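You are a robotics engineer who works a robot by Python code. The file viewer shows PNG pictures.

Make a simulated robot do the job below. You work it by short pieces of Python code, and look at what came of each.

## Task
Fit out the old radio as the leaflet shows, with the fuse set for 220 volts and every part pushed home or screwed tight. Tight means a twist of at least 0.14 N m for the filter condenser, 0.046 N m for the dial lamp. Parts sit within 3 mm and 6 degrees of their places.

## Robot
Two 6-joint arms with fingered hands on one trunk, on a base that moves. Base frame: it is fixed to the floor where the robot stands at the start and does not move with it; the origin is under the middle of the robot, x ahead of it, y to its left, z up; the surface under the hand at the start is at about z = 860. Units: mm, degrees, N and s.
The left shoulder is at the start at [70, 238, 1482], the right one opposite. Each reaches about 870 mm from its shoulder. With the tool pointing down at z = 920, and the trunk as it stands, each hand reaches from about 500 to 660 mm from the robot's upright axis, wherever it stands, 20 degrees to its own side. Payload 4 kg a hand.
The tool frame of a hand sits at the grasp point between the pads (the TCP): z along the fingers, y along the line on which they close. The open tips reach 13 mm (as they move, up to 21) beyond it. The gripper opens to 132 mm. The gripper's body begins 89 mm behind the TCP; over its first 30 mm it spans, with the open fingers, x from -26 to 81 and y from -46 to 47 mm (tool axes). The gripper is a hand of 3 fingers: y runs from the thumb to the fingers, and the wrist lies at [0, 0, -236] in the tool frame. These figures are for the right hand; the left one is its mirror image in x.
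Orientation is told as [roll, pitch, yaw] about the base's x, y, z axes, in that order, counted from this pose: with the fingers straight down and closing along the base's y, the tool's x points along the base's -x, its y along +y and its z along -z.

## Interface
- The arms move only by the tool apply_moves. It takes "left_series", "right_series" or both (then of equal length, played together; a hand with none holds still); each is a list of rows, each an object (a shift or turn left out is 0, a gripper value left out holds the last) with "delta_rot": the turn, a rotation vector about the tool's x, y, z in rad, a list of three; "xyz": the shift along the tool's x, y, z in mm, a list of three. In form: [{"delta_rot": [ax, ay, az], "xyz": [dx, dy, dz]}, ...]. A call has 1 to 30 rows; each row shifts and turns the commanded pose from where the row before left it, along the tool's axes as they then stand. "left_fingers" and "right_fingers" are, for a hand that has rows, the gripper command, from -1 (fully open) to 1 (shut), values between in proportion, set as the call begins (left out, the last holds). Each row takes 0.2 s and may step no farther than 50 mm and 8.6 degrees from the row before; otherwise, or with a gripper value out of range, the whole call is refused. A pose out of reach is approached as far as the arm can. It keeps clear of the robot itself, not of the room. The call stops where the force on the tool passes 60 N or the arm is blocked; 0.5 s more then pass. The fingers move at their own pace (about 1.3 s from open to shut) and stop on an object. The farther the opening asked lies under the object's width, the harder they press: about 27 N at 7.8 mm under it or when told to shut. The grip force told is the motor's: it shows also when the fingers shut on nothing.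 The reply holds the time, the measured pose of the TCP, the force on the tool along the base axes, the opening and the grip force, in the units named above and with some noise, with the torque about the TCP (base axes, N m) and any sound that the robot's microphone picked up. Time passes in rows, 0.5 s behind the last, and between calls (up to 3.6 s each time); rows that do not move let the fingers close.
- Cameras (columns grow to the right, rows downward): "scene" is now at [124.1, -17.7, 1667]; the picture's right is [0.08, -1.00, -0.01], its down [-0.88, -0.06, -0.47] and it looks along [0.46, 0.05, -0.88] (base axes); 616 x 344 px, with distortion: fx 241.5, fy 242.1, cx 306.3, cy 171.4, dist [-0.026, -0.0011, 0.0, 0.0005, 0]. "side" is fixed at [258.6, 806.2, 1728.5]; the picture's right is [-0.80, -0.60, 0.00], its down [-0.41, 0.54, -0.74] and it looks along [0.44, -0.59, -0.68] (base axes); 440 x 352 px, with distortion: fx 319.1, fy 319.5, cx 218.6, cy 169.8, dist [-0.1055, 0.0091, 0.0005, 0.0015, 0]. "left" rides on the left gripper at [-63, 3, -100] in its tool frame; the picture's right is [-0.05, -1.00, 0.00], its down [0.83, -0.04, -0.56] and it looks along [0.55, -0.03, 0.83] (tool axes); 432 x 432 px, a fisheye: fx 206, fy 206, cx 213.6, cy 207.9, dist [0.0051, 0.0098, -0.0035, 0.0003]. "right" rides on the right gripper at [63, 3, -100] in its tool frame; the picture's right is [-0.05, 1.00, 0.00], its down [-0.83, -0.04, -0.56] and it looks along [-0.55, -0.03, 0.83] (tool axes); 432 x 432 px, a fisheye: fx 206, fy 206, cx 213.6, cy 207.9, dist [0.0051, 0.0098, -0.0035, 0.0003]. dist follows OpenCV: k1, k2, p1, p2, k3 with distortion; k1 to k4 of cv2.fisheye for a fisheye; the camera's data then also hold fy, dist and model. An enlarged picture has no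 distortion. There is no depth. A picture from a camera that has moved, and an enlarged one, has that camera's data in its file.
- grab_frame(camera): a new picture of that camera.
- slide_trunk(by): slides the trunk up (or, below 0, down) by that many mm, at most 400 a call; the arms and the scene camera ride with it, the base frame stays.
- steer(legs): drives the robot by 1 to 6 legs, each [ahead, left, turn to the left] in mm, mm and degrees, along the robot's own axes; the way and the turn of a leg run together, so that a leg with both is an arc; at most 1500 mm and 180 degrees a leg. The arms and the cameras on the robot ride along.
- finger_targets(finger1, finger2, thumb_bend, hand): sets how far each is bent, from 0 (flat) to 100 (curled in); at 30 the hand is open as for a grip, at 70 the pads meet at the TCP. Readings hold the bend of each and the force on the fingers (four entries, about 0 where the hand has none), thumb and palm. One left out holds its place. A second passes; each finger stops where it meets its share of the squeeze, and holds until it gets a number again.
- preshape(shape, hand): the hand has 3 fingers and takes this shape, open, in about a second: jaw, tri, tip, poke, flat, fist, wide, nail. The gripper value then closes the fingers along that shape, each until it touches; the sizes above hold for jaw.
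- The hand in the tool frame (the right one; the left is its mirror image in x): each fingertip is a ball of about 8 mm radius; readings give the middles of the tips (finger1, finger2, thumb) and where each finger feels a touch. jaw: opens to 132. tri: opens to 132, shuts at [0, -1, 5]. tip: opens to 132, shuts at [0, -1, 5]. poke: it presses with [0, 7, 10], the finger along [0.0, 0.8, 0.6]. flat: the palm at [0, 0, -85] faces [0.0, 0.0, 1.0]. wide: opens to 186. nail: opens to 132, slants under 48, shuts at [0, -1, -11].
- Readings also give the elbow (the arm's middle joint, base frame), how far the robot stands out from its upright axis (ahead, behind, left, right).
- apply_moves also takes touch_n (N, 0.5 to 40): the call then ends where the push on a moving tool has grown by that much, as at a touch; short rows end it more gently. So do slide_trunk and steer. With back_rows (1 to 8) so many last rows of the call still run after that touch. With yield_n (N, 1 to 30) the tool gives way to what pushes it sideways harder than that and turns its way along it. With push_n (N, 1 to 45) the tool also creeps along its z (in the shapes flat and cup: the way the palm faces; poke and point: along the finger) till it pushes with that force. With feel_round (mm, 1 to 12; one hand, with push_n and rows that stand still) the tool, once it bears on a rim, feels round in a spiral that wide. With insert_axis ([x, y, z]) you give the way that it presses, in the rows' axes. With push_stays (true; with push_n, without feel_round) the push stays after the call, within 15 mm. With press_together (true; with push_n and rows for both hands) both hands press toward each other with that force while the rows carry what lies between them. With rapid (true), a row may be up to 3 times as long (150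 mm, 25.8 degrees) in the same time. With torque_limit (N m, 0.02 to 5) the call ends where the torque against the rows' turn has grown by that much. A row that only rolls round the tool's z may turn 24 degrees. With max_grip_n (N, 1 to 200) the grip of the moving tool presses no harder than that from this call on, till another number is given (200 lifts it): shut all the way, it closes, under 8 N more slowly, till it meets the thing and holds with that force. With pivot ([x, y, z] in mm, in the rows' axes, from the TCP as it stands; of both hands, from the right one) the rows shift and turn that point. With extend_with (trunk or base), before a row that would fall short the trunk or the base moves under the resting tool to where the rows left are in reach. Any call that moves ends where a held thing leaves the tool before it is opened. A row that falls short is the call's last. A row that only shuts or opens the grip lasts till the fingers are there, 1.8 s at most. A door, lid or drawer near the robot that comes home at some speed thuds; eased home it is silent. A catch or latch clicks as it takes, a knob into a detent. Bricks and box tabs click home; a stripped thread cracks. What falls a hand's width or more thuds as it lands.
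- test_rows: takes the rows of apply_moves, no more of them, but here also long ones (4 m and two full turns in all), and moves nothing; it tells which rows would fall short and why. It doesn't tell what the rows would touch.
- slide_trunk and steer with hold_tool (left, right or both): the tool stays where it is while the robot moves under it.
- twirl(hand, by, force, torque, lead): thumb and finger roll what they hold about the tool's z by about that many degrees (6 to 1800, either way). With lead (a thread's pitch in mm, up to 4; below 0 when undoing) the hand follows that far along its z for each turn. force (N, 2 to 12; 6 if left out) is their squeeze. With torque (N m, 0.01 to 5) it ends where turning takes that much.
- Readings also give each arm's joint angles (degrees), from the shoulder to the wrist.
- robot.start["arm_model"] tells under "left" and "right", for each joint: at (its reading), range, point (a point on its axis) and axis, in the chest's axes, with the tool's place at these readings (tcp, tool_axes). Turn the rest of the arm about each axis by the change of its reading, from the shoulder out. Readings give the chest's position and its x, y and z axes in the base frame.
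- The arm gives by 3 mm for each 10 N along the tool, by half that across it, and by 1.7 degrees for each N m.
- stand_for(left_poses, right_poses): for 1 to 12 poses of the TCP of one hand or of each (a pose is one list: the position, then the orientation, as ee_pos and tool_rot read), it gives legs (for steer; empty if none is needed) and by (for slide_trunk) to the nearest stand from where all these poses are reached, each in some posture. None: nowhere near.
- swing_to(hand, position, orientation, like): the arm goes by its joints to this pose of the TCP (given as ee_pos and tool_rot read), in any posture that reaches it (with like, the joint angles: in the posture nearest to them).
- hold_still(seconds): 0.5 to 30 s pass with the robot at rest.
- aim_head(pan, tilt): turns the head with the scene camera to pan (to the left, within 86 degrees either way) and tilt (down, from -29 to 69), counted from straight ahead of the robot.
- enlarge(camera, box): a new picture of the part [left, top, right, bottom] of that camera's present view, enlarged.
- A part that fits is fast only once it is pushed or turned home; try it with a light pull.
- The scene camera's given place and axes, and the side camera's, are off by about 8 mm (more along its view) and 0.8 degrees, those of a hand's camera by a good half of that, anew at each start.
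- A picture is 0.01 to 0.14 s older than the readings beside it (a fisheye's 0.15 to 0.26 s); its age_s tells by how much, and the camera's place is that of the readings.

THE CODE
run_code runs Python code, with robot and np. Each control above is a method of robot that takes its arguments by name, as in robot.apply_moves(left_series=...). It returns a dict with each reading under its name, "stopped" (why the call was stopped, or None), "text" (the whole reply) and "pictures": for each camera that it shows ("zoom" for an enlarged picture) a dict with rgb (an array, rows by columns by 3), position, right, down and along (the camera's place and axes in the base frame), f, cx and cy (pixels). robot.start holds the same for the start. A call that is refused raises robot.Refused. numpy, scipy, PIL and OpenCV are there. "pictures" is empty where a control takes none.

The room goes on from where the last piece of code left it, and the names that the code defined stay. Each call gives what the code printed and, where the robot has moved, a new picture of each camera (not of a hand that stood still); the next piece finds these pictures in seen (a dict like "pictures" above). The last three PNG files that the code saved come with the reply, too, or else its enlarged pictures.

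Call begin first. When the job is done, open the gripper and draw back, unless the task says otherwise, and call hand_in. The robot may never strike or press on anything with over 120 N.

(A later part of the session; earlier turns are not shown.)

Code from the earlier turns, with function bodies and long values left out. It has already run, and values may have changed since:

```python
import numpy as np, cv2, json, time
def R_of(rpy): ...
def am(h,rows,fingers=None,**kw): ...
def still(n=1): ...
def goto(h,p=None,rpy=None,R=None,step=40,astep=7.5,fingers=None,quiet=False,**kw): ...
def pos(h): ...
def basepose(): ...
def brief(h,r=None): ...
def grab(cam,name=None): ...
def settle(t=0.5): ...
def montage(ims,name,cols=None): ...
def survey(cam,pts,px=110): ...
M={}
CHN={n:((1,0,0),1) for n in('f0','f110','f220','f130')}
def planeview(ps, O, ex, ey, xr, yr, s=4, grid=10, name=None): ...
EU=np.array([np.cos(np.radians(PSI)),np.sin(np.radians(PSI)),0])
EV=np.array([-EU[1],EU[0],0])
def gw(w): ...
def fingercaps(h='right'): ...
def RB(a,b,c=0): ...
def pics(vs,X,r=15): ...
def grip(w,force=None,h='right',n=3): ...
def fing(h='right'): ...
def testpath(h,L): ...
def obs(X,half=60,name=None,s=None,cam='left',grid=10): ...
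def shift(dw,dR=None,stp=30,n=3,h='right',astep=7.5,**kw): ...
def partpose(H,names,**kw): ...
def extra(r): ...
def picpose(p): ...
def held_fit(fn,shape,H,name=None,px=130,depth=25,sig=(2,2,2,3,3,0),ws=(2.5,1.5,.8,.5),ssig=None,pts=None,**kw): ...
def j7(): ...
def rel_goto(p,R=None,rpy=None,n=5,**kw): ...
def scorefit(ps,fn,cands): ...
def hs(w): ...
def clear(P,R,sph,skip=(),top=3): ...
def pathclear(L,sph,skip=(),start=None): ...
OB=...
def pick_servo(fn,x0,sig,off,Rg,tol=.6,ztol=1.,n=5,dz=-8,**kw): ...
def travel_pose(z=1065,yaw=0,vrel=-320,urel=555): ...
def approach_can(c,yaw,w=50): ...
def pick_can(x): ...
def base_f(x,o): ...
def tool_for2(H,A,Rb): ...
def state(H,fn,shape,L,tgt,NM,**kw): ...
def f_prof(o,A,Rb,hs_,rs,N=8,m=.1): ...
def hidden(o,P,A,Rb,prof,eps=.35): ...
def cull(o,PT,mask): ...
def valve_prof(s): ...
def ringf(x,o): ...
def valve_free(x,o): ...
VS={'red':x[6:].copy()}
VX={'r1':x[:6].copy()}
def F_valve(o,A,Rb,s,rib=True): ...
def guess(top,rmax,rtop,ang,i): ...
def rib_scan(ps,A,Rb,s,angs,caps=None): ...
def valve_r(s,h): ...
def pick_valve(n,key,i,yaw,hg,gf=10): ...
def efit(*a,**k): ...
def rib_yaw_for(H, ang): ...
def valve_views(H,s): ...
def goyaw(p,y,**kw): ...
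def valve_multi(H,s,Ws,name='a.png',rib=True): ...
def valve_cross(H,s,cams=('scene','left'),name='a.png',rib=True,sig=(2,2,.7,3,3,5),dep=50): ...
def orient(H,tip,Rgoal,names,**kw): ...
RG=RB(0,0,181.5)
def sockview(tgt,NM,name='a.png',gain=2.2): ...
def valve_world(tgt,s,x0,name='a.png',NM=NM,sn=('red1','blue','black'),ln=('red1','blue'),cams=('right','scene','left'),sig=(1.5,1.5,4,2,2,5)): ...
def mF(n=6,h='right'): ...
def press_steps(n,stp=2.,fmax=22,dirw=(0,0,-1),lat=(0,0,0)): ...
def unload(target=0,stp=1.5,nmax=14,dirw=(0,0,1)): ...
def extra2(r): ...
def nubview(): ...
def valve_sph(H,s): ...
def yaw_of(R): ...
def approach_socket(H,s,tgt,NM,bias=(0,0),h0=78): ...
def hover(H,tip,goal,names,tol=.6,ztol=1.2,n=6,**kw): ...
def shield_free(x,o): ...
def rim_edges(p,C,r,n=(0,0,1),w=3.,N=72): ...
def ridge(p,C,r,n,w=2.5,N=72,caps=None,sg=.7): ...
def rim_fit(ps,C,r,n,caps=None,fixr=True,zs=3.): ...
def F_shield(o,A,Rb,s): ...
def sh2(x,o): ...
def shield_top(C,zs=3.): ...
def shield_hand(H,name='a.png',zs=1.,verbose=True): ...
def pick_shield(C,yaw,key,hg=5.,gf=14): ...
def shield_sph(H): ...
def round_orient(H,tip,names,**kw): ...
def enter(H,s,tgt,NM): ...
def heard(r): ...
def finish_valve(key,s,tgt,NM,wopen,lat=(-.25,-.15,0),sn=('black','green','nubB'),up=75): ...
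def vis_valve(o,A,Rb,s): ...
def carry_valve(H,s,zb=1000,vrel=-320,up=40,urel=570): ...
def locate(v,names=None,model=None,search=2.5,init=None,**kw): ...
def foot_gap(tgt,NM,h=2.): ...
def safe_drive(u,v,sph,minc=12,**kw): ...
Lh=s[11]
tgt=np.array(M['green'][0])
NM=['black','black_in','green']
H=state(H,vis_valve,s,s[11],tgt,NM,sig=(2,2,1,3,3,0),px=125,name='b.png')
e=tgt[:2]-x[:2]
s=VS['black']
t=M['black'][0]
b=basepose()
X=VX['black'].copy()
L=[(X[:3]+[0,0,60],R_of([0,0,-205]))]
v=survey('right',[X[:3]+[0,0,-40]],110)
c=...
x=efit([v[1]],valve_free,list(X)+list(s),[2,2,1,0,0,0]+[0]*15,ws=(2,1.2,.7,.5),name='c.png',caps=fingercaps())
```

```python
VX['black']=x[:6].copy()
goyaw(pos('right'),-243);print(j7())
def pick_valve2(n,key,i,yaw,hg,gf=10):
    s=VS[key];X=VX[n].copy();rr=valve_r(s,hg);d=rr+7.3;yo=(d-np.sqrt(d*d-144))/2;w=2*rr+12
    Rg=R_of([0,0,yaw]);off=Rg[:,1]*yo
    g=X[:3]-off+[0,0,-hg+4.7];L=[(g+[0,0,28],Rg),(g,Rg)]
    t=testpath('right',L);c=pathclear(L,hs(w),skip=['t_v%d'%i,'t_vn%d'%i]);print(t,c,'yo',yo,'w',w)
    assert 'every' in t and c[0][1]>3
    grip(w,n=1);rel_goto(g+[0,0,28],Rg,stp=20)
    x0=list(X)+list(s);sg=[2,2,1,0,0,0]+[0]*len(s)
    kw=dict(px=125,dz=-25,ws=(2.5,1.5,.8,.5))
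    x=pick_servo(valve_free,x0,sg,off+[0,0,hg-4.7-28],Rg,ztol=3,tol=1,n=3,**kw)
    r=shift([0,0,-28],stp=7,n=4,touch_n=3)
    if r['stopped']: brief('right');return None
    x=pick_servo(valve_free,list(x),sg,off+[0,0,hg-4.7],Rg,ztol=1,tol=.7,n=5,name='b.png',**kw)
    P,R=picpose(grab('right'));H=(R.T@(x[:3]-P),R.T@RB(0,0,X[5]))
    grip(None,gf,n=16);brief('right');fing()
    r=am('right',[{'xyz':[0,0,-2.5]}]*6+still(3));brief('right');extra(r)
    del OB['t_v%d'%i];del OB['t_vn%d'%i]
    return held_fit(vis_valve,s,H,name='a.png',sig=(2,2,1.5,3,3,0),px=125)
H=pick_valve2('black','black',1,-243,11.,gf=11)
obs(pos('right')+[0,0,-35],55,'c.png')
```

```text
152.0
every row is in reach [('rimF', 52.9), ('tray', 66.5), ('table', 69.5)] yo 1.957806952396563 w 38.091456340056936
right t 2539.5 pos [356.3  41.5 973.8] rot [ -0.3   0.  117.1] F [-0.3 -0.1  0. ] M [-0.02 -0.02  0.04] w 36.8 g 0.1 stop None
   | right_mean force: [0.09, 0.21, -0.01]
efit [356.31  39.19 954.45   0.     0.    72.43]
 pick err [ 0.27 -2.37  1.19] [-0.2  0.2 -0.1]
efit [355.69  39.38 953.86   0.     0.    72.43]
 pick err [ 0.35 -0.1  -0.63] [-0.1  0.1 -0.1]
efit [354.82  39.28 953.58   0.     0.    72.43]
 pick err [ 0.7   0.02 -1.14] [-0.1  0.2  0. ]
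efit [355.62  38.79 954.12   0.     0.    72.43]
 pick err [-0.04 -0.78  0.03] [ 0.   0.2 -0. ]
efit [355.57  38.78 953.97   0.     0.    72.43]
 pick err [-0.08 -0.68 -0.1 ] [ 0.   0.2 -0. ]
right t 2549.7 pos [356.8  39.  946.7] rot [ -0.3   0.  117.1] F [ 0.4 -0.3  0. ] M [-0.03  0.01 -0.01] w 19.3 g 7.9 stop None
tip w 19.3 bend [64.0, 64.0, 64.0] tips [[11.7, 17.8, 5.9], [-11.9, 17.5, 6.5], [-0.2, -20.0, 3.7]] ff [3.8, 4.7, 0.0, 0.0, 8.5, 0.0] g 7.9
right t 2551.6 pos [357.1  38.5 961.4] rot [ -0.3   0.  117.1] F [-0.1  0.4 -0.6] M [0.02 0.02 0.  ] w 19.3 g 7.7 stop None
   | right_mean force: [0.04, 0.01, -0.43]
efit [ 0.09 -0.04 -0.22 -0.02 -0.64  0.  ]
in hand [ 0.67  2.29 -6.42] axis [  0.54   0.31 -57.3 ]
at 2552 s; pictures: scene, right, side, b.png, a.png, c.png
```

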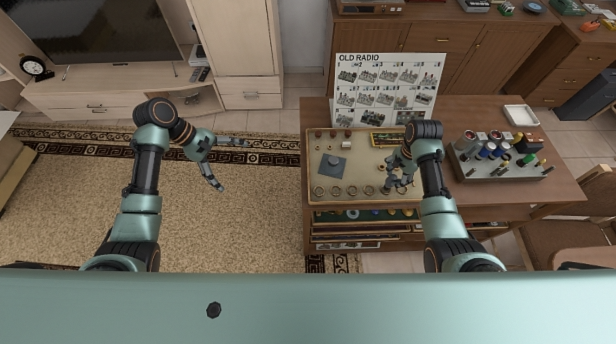

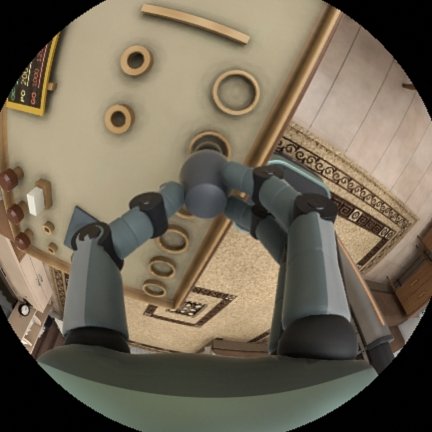

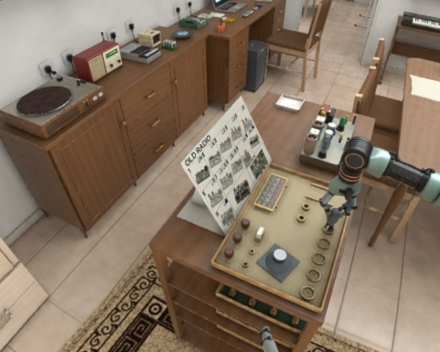

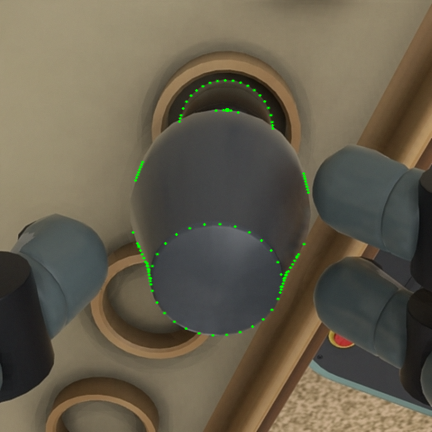

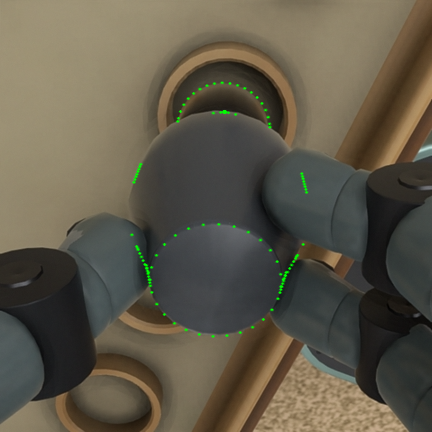

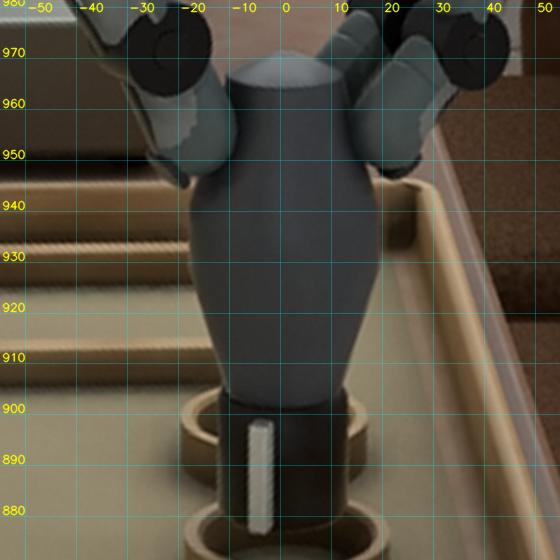

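```python
Lh=s[11]
carry_valve(H,s,zb=1025,vrel=-320,up=45,urel=595)
sph=np.vstack([hs(22),valve_sph(H,s)])
safe_drive(-115,-125,sph)
tgt=np.array(M['black'][0]);M['sh2']=(M['red2'][0]+[0,-.15,65.8],20.02);CHN['sh2']=CHN['sh1'];NM=['black','black_in','nubB']
H=held_fit(vis_valve,s,H,sig=(2,2,.5,3,3,0),px=125)
P,Rg=tool_for2(H,tgt+[0,0,80+Lh],RG);P2,_=tool_for2(H,tgt+[0,0,-11+Lh],RG)
L=[(np.r_[P[:2],pos('right')[2]],Rg),(P,Rg),(P2,Rg)]
t=testpath('right',L);c=pathclear(L,sph,skip=['s_black','chassis']);print(t,c)
if 'every' in t and c[0][1]>5:
    rel_goto(L[0][0],Rg,stp=15,n=1);rel_goto(P,Rg,stp=15)
    H=valve_cross(H,s,cams=('scene',),name='b.png',dep=65)
    A,Rb,v=partpose(H,NM+['sh2']);print(A+Rb@[0,0,-Lh]-tgt,Rb[:2,2]*57.3);fing()
```

```text
every row is in reach [('rimF', 28.7), ('t_dial', 121.7), ('t_fuse', 152.1)] [   0.31    0.54 -133.88]
right t 2560.4 pos [ 439.7   17.5 1105.7] rot [   0.3    0.3 -134. ] F [0.7 0.3 0.5] M [ 0.01  0.01 -0.03] w 19.0 g 8.1 stop None
tip w 19.0 bend [64.0, 64.0, 64.0] tips [[12.3, 17.6, 4.4], [-11.9, 17.5, 6.5], [-0.2, -20.0, 3.7]] ff [4.2, 4.4, 0.0, 0.0, 8.5, 0.0] g 8.1
drive clear [('vn_blue', 15.6), ('condA', 38.4), ('condB', 38.4)]
base [-112.36 -133.58   -0.2 ]
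efit [ 0.03 -0.31  0.36 -0.09  0.41  0.  ]
in hand [ 0.7   1.98 -6.06] axis [  0.18   0.08 -57.3 ]
every row is in reach [('coilB', 11.0), ('vn_amber', 13.9), ('condB', 18.4)]
right t 2567.5 pos [ 473.9 -438.9 1106.6] rot [   0.3    0.4 -134. ] F [-0.8 -0.1  0.4] M [ 0.03  0.01 -0.02] w 19.6 g 8.5 stop None
right t 2569.2 pos [ 472.6 -444.8 1077.5] rot [  -0.2    0.  -133.8] F [ 0.8 -0.4 -0.1] M [ 0.03 -0.    0.  ] w 19.6 g 7.3 stop None
   | right_mean force: [0.1, 0.04, -0.55]
rib scan -4.0 94
efit [-0.54  0.01  0.55 -0.41  0.14 -7.16]
in hand [ 0.16  1.99 -5.5 ] axis [ -0.2    0.28 -57.3 ] bottom [ 0.46  1.58 81.19]
locate d [-0.78  0.81  1.55] rot [-0.12 -0.1   0.12] {'black': 0.75, 'black_in': 0.9, 'nubB': 1.0, 'sh2': 0.56}
[-2.04  0.61 81.66] [-0.01 -0.33]
tip w 19.6 bend [64.0, 64.0, 63.0] tips [[12.2, 16.9, 4.6], [-11.9, 17.5, 6.5], [-0.2, -20.0, 3.7]] ff [4.3, 4.1, 0.0, 0.0, 8.2, 0.0] g 7.3
at 2569 s; pictures: scene, right, left, side, b.png
```

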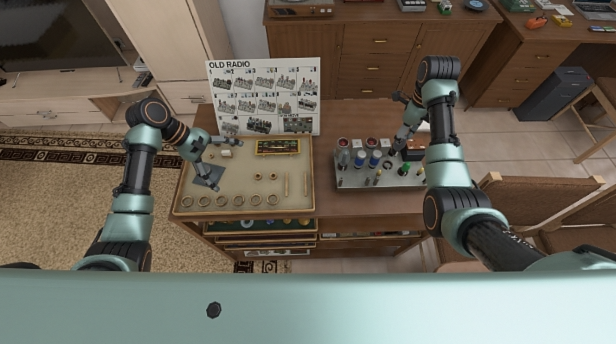

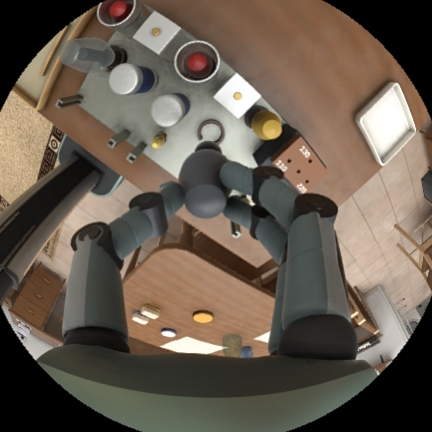

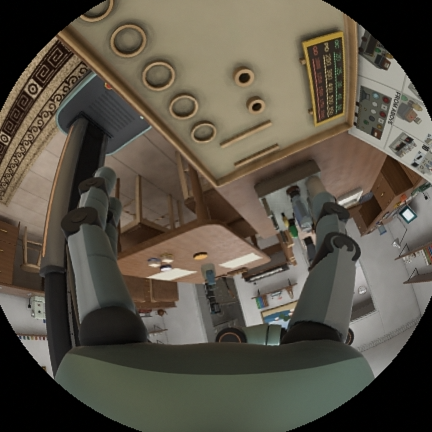

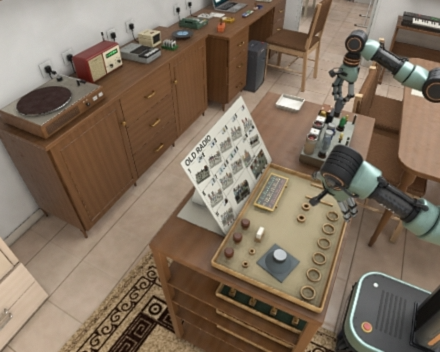

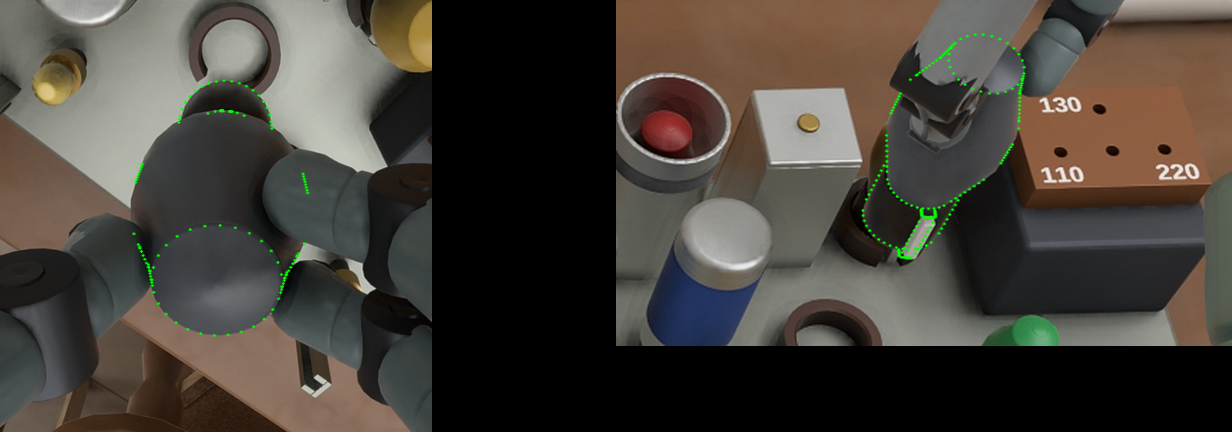

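```python
H=(H[0],H[1]@RB(0,0,3.))
DINIT=np.array([-.5,0.,0.5])
H=approach_socket(H,s,tgt,NM,bias=(0,0))
def ribview(H,s,tgt,NM,sn,name='c.png'):
    A,Rb,v=partpose(H,NM);hb=(A+Rb@[0,0,-s[11]])[2]
    vs=survey('scene',[tgt+[-10,0,5]]+[M[n][0] for n in sn],30);locate(vs,list(sn),search=4,init=[.4,-1.4,1.5],sp=15,sa=.05)
    im=[planeview([vs[1]],[tgt[0],tgt[1],z],-EV,EU,[-12,12],[-25,-1],s=20,grid=2) for z in (916,hb+1.3,hb+22.6)]
    montage([np.clip((i/255.)**.6*255*1.2,0,255).astype(np.uint8) for i in im],name,3)
ribview(H,s,tgt,NM,('black','nubB','sh2'))
```

```text
orient [-0.35 -0.12  4.18]
 hover err [ 1.73 -0.07 -2.34] tilt [-0.24 -0.06] d [-1.   0.5 -1.4]
 hover err [ 0.35 -0.52  0.48] tilt [-0.28 -0.03] d [ 0.1 -0.8 -0.4]
efit [ 0.13  0.08 -0.14 -0.05  0.    0.  ]
in hand [ 0.29  2.07 -5.65] axis [ -0.24   0.31 -57.3 ]
 orient [-0.18  0.35 -0.22]
 hover err [ 0.47 -0.29 -9.59] tilt [0.29 0.18] d [0.6 0.2 0.1]
 hover err [-0.24  0.48 -1.09] tilt [0.29 0.18] d [ 0.3 -0.3  0.1]
 hover err [-0.28  0.61 -0.02] tilt [0.24 0.21] d [-0.7  0.4 -0.3]
 hover err [-0.25  0.6  -0.02] tilt [0.24 0.21] d [-0.7  0.4 -0.2]
 hover err [-0.34 -0.25 -0.03] tilt [0.3 0.2] d [ 1.5 -1.3 -0.8]
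 hover err [ 0.55 -0.02 -0.16] tilt [0.19 0.21] d [0.3 0.9 0.5]
 hover err [ 0.53 -0.08 -0.17] tilt [0.18 0.21] d [0.3 1.  0.4]
 hover err [-0.87  0.54  0.11] tilt [0.26 0.22] d [-0.7 -0.1  0. ]
locate d [-0.69 -0.1   0.08] rot [ 0.03  0.03 -0.04] {'black': 0.48, 'black_in': 0.44, 'nubB': 1.0}
locate d [-0.68 -0.1  -0.03] rot [ 0.02  0.04 -0.03] {'black': 0.48, 'black_in': 0.52, 'nubB': 1.0}
locate d [0.13 0.84 4.66] rot [-0.01  0.02  0.  ] {'black': 0.42, 'nubB': 1.0, 'sh2': 0.71}
at 2588 s; pictures: scene, right, side, b.png, a.png, c.png
```

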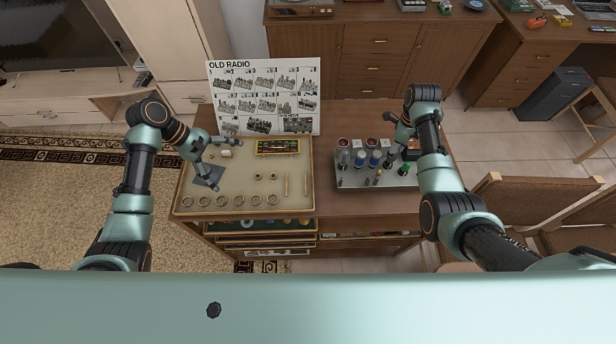

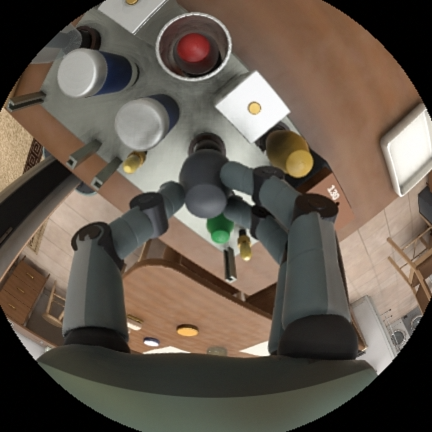

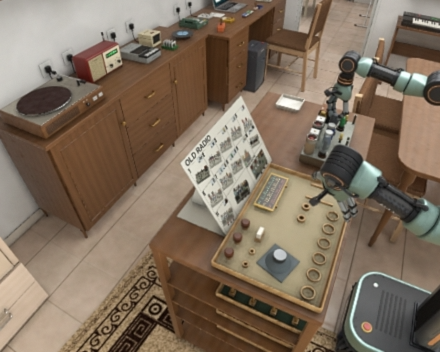

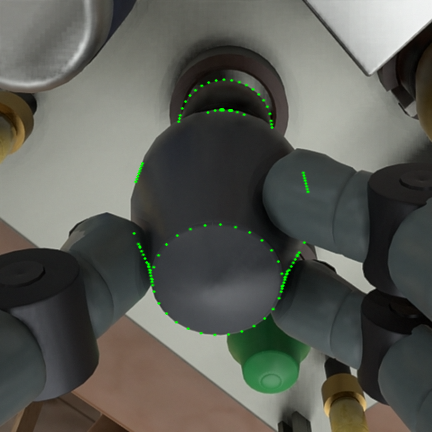

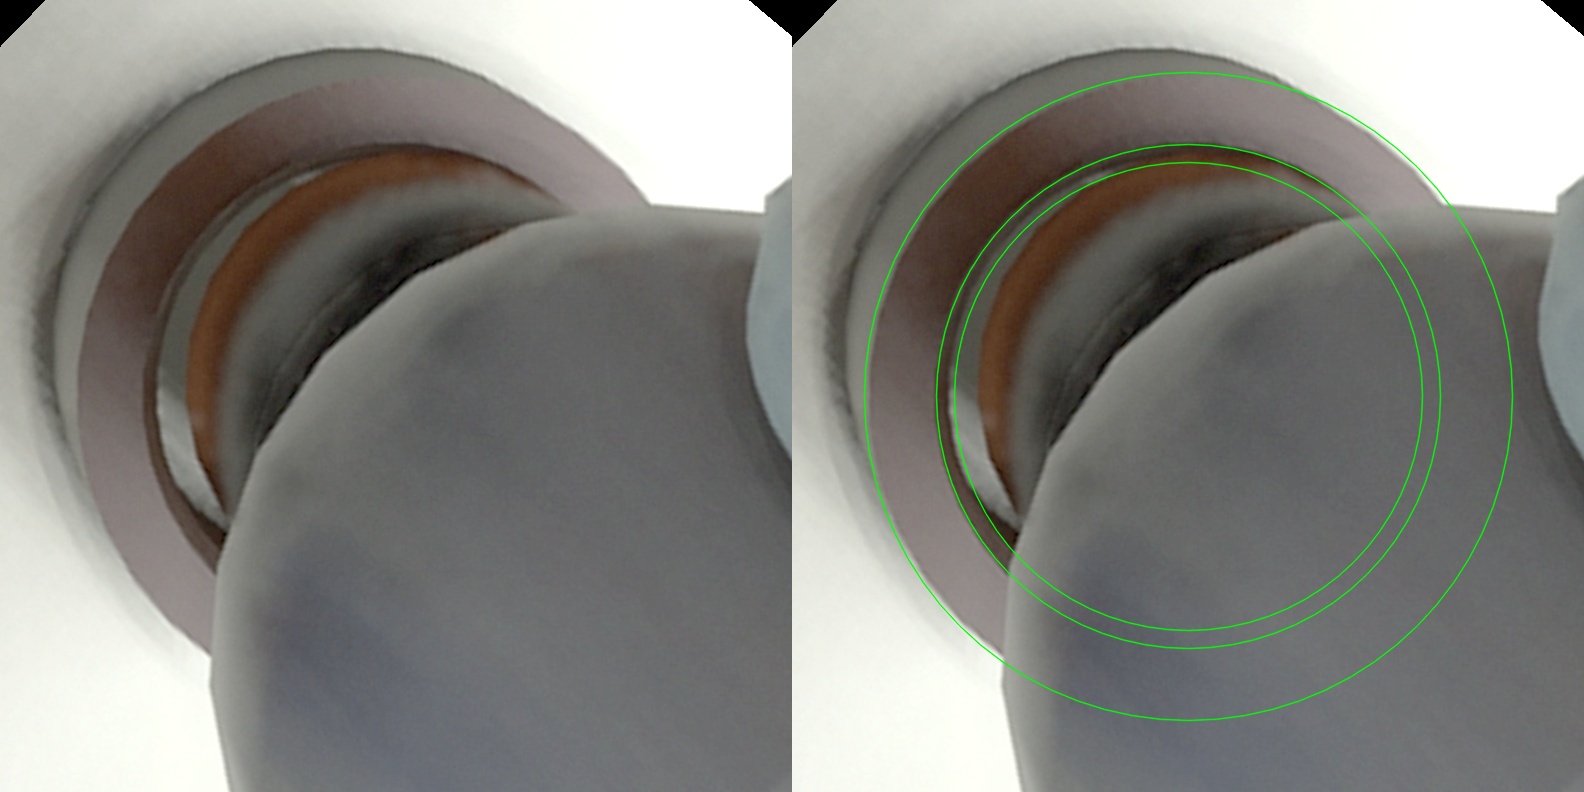

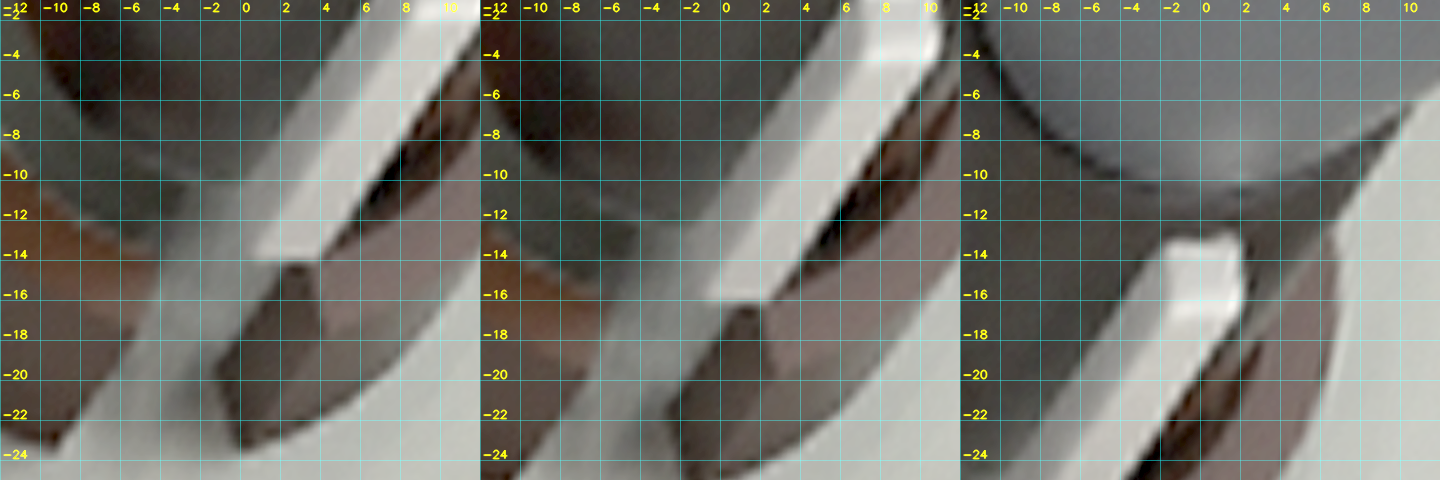

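```python
hover(H,[0,0,-Lh],tgt+[-.2,.35,2.5],NM,tol=.35,ztol=1.2,n=10)
v=sockview(tgt,NM,'a.png')
```

```text
hover err [-1.08  0.9   0.14] tilt [0.26 0.22] d [-0.7 -0.1  0. ]
 hover err [-0.4  -0.8   0.16] tilt [0.22 0.26] d [-0.4  1.3  1. ]
 hover err [0.28 0.16 0.36] tilt [0.29 0.21] d [ 0.  -1.1  0.2]
locate d [ 0.03 -1.08  0.21] rot [ 0.03  0.03 -0.04] {'black': 0.48, 'black_in': 0.46, 'nubB': 1.0}
at 2591 s; pictures: scene, side, a.png
```

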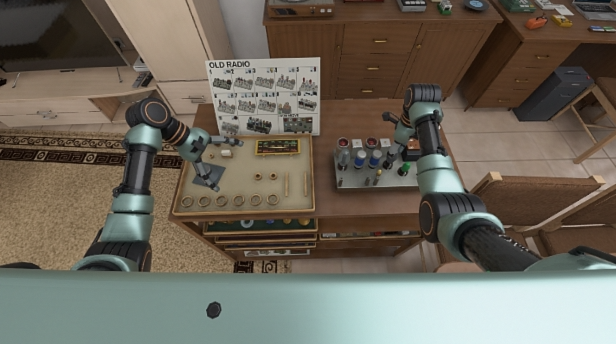

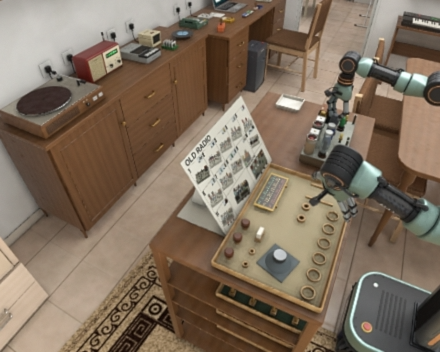

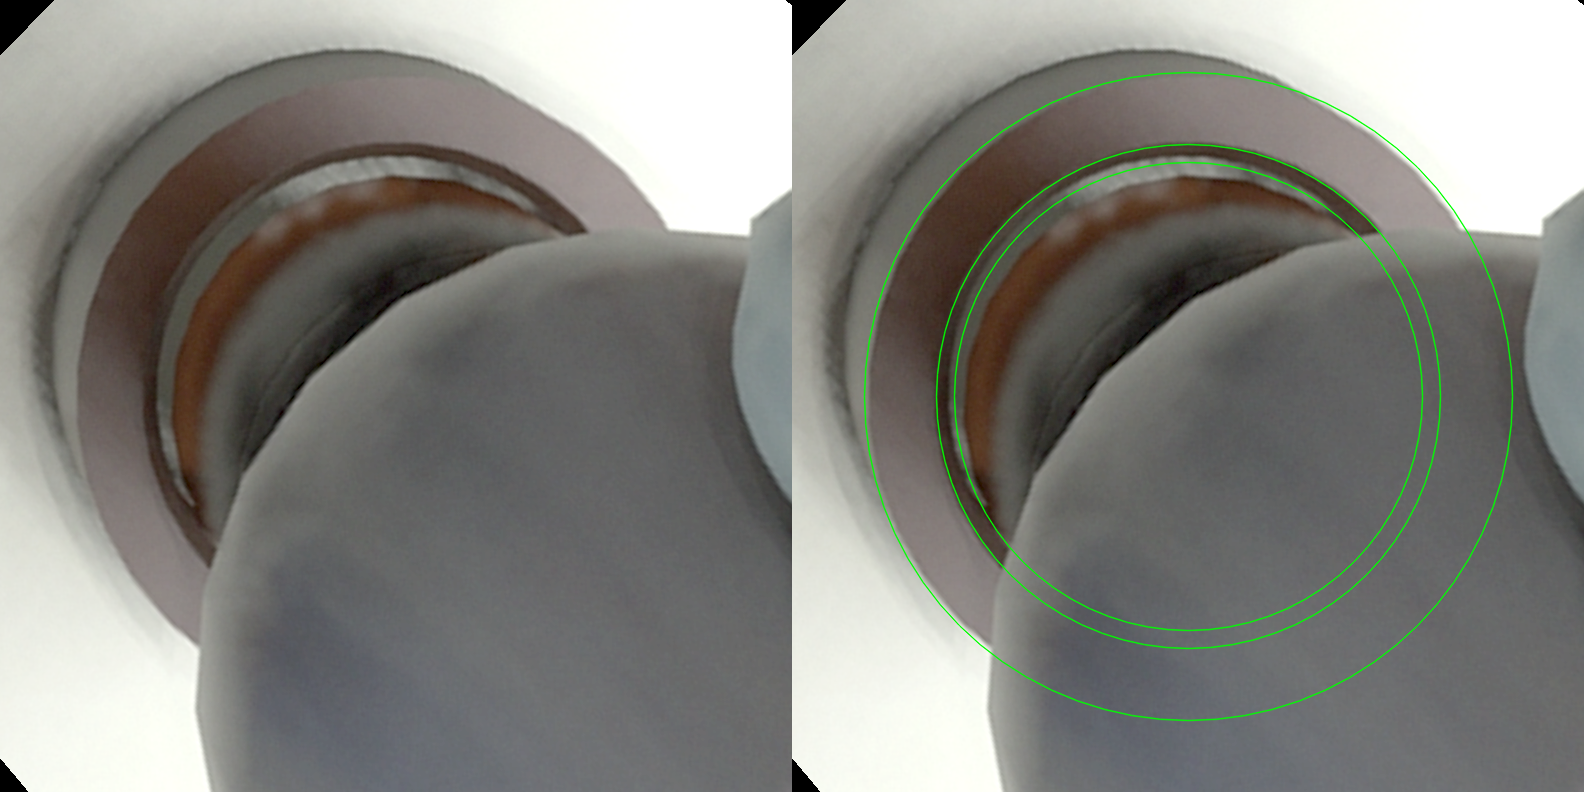

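```python
H=enter(H,s,tgt,NM)
press_steps(4,2.2,8,lat=np.array([0,0,0]))
x,ps=valve_world(tgt,s,list(tgt+[0,0,Lh-4.5])+[0,0,181.5],NM=NM,sn=('black','nubB','sh2'),cams=('right','scene'),sig=(1.5,1.5,3,2,2,5),name='c.png')
```

```text
right t 2594.1 pos [ 473.8 -444.3  996.4] rot [   0.3   -0.5 -129.8] F [-0.   0.6 -1.2] M [-0.01 -0.02  0.01] w 20.2 g 10.6 stop stopped in row 15 (right hand): the force on the tool changed by as much as was asked; the commanded pose now lies on the row's line, as far along as the tool got
   | stopped in row 15 (right hand): the force on the tool changed by as much as was asked; the commanded pose now lies on the row's line, as far along as the tool got
down 2.3999999999999773
tip w 20.2 bend [64.0, 64.0, 63.0] tips [[11.9, 18.0, 5.4], [-11.9, 17.5, 6.5], [0.1, -19.1, 4.2]] ff [5.9, 6.1, 0.1, 0.0, 10.4, 0.1] g 10.6
in hand [ 0.29  2.07 -5.65] axis [ -0.24   0.31 -57.3 ]
 bottom [-0.08  0.35 -2.12] tilt [0.21 0.27] yaw -178.5
locate d [ 0.74 -0.01 -0.78] rot [ 0.06  0.01 -0.06] {'black': 0.58, 'black_in': 0.5, 'nubB': 1.0}
0 [ 474.3 -444.   996. ] [ 0.5 -0.6  3.4] w 20.2 [6.3, 7.3, 0.0, 0.1, 11.6]
1 [ 475.7 -443.   993.6] [ 0.1 -0.2  5.4] w 20.3 [6.2, 7.2, 0.1, 0.1, 12.7]
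2 [ 475.9 -443.9  992.3] [0.1 0.4 6.7] w 20.3 [6.5, 7.6, 0.1, 0.1, 13.5]
3 [ 475.5 -443.9  991.1] [ 0.2 -0.3  9.9] w 20.3 [7.3, 7.6, 0.0, 0.0, 14.1]
locate d [-0.71  0.48  0.7 ] rot [ 0.01  0.05 -0.02] {'black': 0.54, 'black_in': 0.4, 'nubB': 1.0}
locate d [-0.01  1.06  5.2 ] rot [-0.01  0.02 -0.  ] {'black': 0.46, 'nubB': 1.0, 'sh2': 0.67}
efit [ 476.47 -443.91  998.42   -0.6     0.76  182.14]
bottom [ 0.21 -0.15 -4.27] tilt [0.76 0.6 ]
at 2599 s; pictures: scene, right, side, a.png, c.png
```

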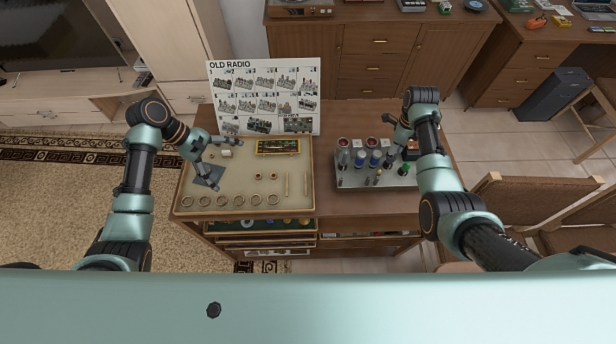

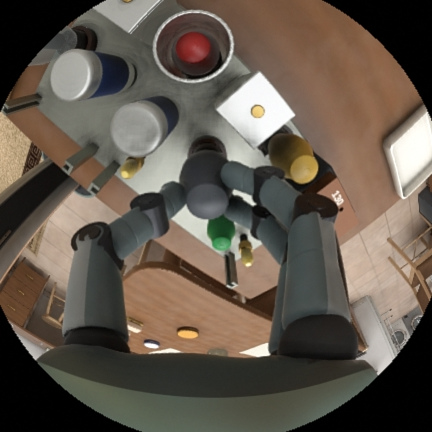

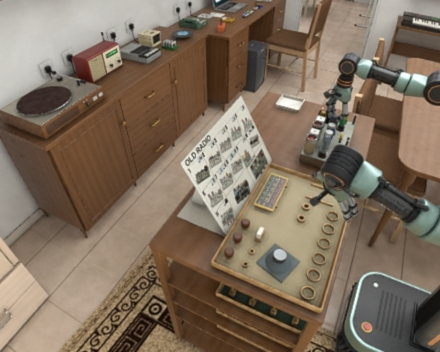

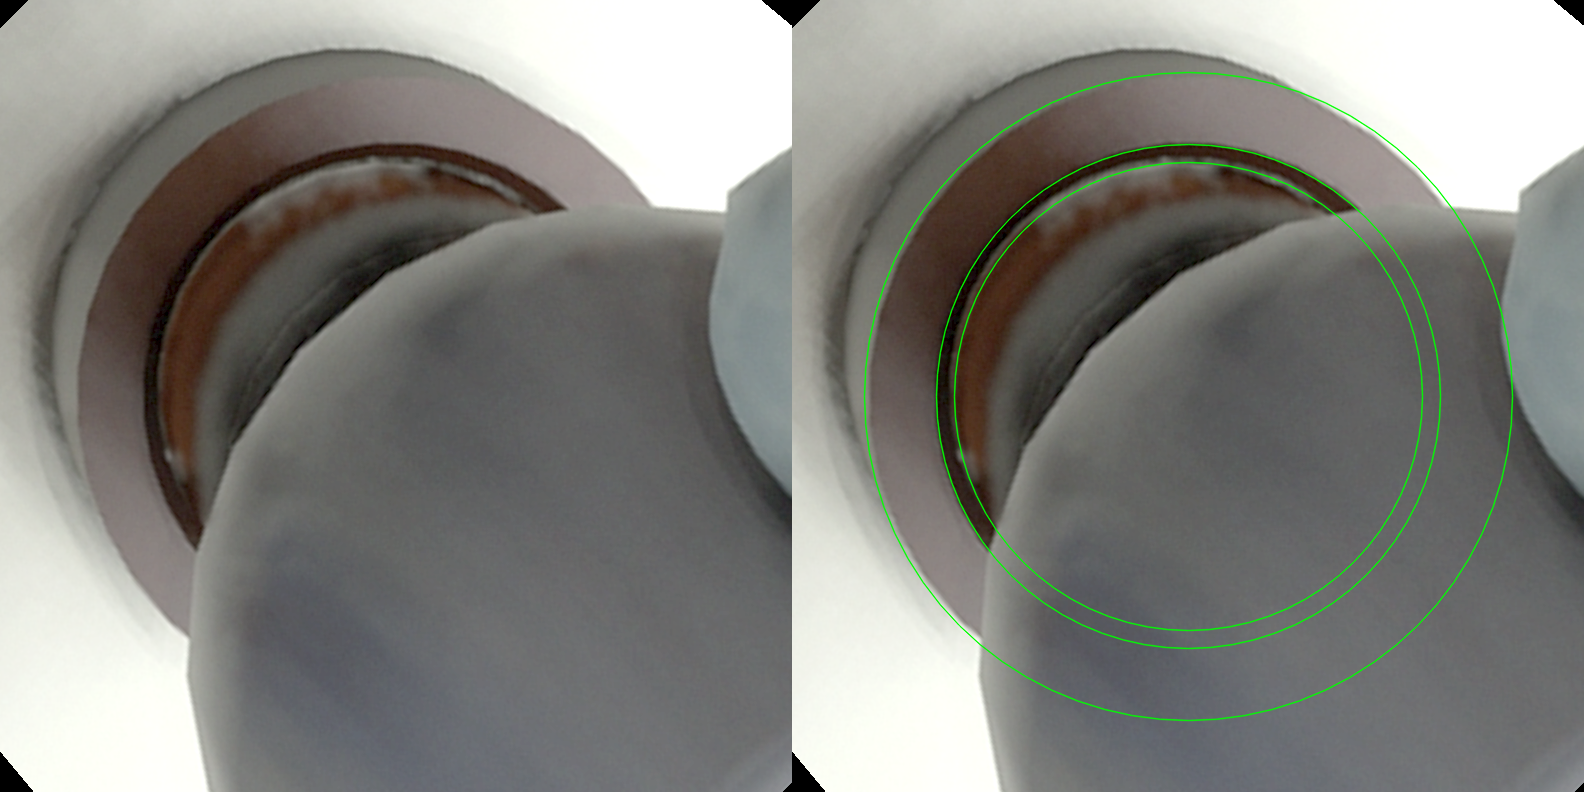

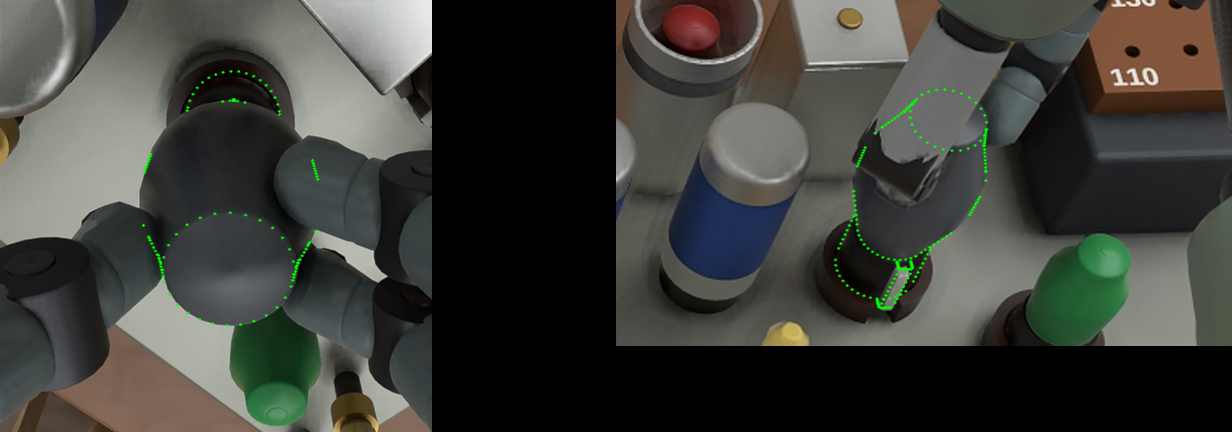

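```python
finish_valve('black',s,tgt,NM,34,lat=(-.3,-.15,0),sn=('black','nubB','sh2'),up=75)
```

```text
0 [ 475.8 -443.9  990.5] [ 0.6  0.1 12. ] w 20.3 [7.6, 8.3, 0.0, 0.0, 15.0]
1 [ 476.6 -443.5  989.7] [ 0.2  0.3 14.7] w 20.4 [8.0, 8.4, 0.1, 0.0, 16.0]
2 [ 474.9 -443.2  986.4] [ 0.2  0.1 11.8] w 20.3 [8.7, 7.7, 0.0, 0.1, 14.8]
['heard: snap']
0 [ 474.9 -443.2  986.3] [-0.3 -0.3 14.2] w 20.4 [8.8, 7.9, 0.0, 0.0, 15.8]
1 [ 475.2 -443.3  985.9] [-1.2 -0.1 19.4] w 20.7 [8.8, 8.8, 0.0, 0.0, 17.6]
 unload [ 475.  -443.2  986.2] [-0.8 -0.4 12.9]
 unload [ 474.5 -443.2  986.7] [ 0.6 -0.8  5.8]
 unload [ 474.1 -444.3  986.7] [ 1.1 -1.   0.8]
 unload [ 474.5 -444.3  987. ] [ 0.5 -1.2 -1.6]
 unload [ 474.5 -444.5  987.1] [ 0.7 -0.2 -3. ]
clear [('coilB', 8.9), ('vn_amber', 11.7), ('condB', 19.2)]
right t 2614.3 pos [ 473.7 -444.3  989.4] rot [   0.1   -0.6 -129.8] F [0.  0.7 0.3] M [-0.03  0.02  0.01] w 33.5 g 0.0 stop None
tip w 33.5 bend [60.0, 59.0, 60.0] tips [[12.1, 24.9, 6.0], [-11.8, 24.5, 5.4], [-0.2, -25.9, 3.2]] ff [0.0, 0.0, 0.0, 0.0, 0.0, 0.0] g 0.0
right t 2618.1 pos [ 473.9 -443.6 1064.7] rot [   0.1   -0.6 -129.8] F [ 0.6 -0.5  0.3] M [-0.01  0.01  0.  ] w 33.5 g 0.1 stop None
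   | right_mean force: [-0.18, -0.11, 0.03]
locate d [ 0.54 -0.03 -0.55] rot [ 0.03  0.   -0.03] {'black': 0.46, 'black_in': 0.44, 'nubB': 1.0}
locate d [0.4  0.86 4.54] rot [-0.03  0.02  0.01] {'black': 0.52, 'nubB': 1.0, 'sh2': 0.69}
efit [ 474.7  -444.23  994.87   -0.1     0.21  183.48]
bottom [-0.73  0.29 -7.83] tilt [0.21 0.1 ]
at 2618 s; pictures: scene, right, side, b.png, a.png
```

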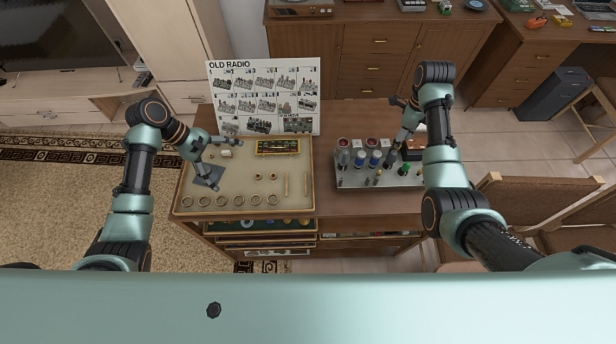

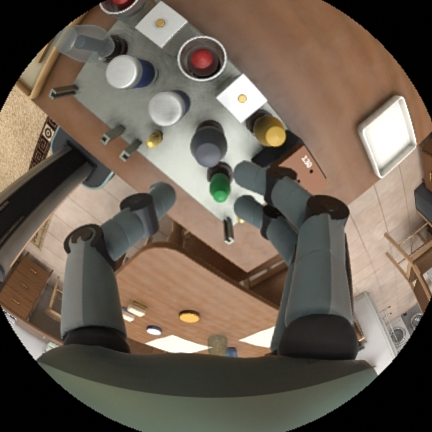

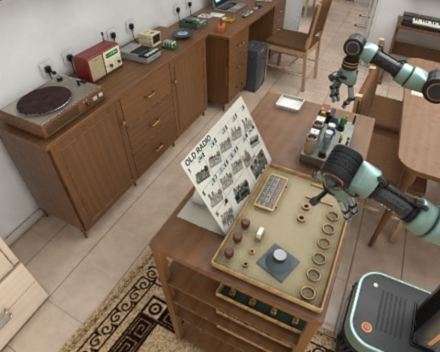

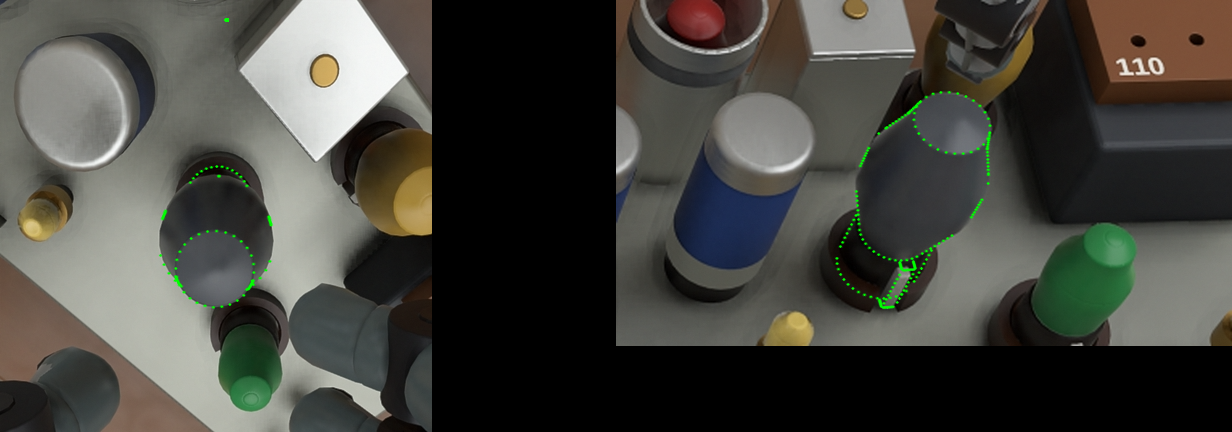

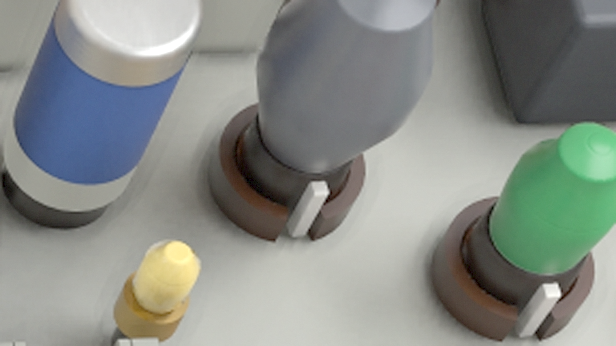

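```python
PO={'post1':(395.3,-269.5),'post2':(397.6,-356.5),'post3':(398.3,-386.7),'post4':(402.7,-552)}
LM=['nubA','nubB','sh1','sh2','f0','f110','f130','f220']
grip(100,n=4)
def psurvey(names,pts,px=70):
    v=survey('right',[M[n][0] for n in names]+list(pts),px);locate(v,names);return v
PV=[]
for p,y in (([455,-320,1065],0),([455,-470,1060],0),([455,-545,1050],0)):
    L=[(np.array(p,float),R_of([0,0,y]))];print(testpath('right',L)[:80],pathclear(L,hs(100)))
    goyaw(p,y);settle(1.2)
    PV.append(psurvey(['nubA','nubB','f0','f110','f130','f220'],[np.r_[q,955] for q in PO.values()]))
ims=[]
for k,(n,q) in enumerate(PO.items()):
    for v in PV:
        ims.append(planeview([v[7+k]],[q[0],q[1],955],-EV,EU,[-12,12],[-12,12],s=14,grid=2))
montage(ims,'a.png',6)
```

```text
every row is in reach [('vn_blue', 43.0), ('vn_black', 66.2), ('condA', 67.1)]
locate d [-0.4  -1.65 -0.77] rot [-0.07 -0.01  0.03] {'nubA': 1.0, 'nubB': 1.0, 'f0': 1.0, 'f110': 1.0, 'f130': 1.0, 'f220': 1.0}
every row is in reach [('vn_blue', 41.5), ('vn_black', 55.6), ('condB', 61.2)]
locate d [-0.48 -0.35  0.12] rot [ 0.02  0.01 -0.02] {'nubB': 1.0, 'f0': 1.0, 'f110': 1.0, 'f130': 1.0, 'f220': 1.0}
every row is in reach [('vn_black', 44.8), ('condB', 60.0), ('v_black', 65.6)]
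locate d [ 1.03  0.32 -0.13] rot [-0.03 -0.02  0.03] {'nubA': 1.0, 'f0': 1.0, 'f110': 1.0, 'f130': 1.0, 'f220': 1.0}
Traceback (most recent call last):
  File "code206", line 14, in <module>
    ims.append(planeview([v[7+k]],[q[0],q[1],955],-EV,EU,[-12,12],[-12,12],s=14,grid=2))
                          ~^^^^^
IndexError: list index out of range
at 2632 s; pictures: scene, right, side, 5093_zoom.png, 5094_zoom.png, 5095_zoom.png
```

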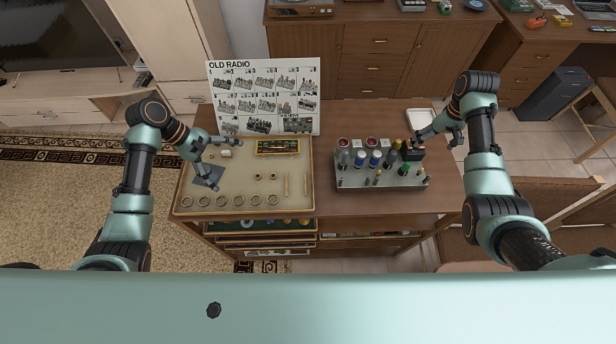

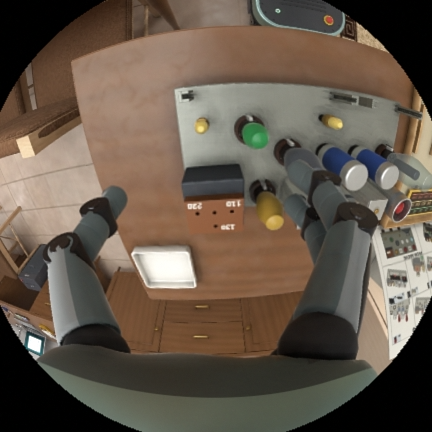

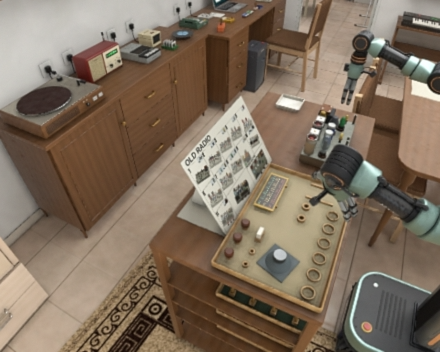

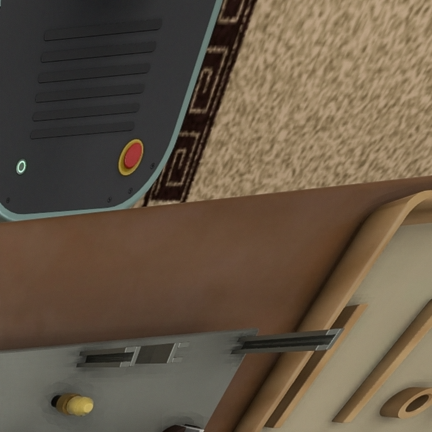

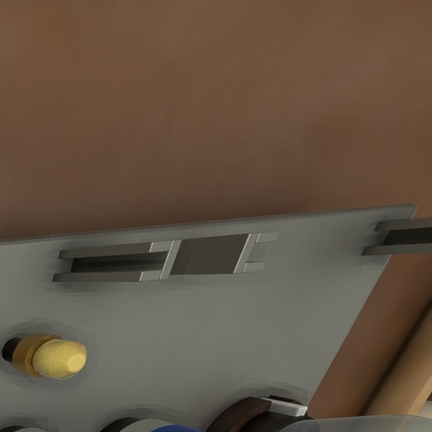

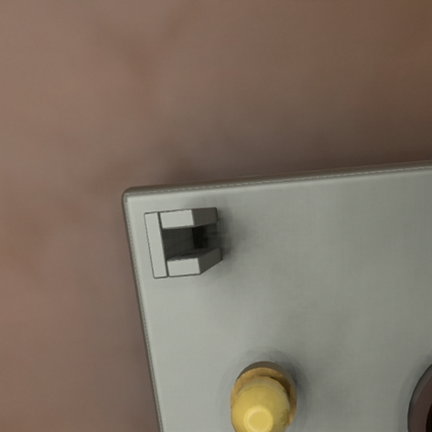

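```python
ims=[]
for k,(n,q) in enumerate(PO.items()):
    for v in PV:
        p=pics([v],np.r_[q,955])
        ims.append(planeview(p or v,[q[0],q[1],955],-EV,EU,[-11,11],[-11,11],s=14,grid=2))
montage(ims,'a.png',6)
```

```text
at 2632 s; pictures: a.png
```

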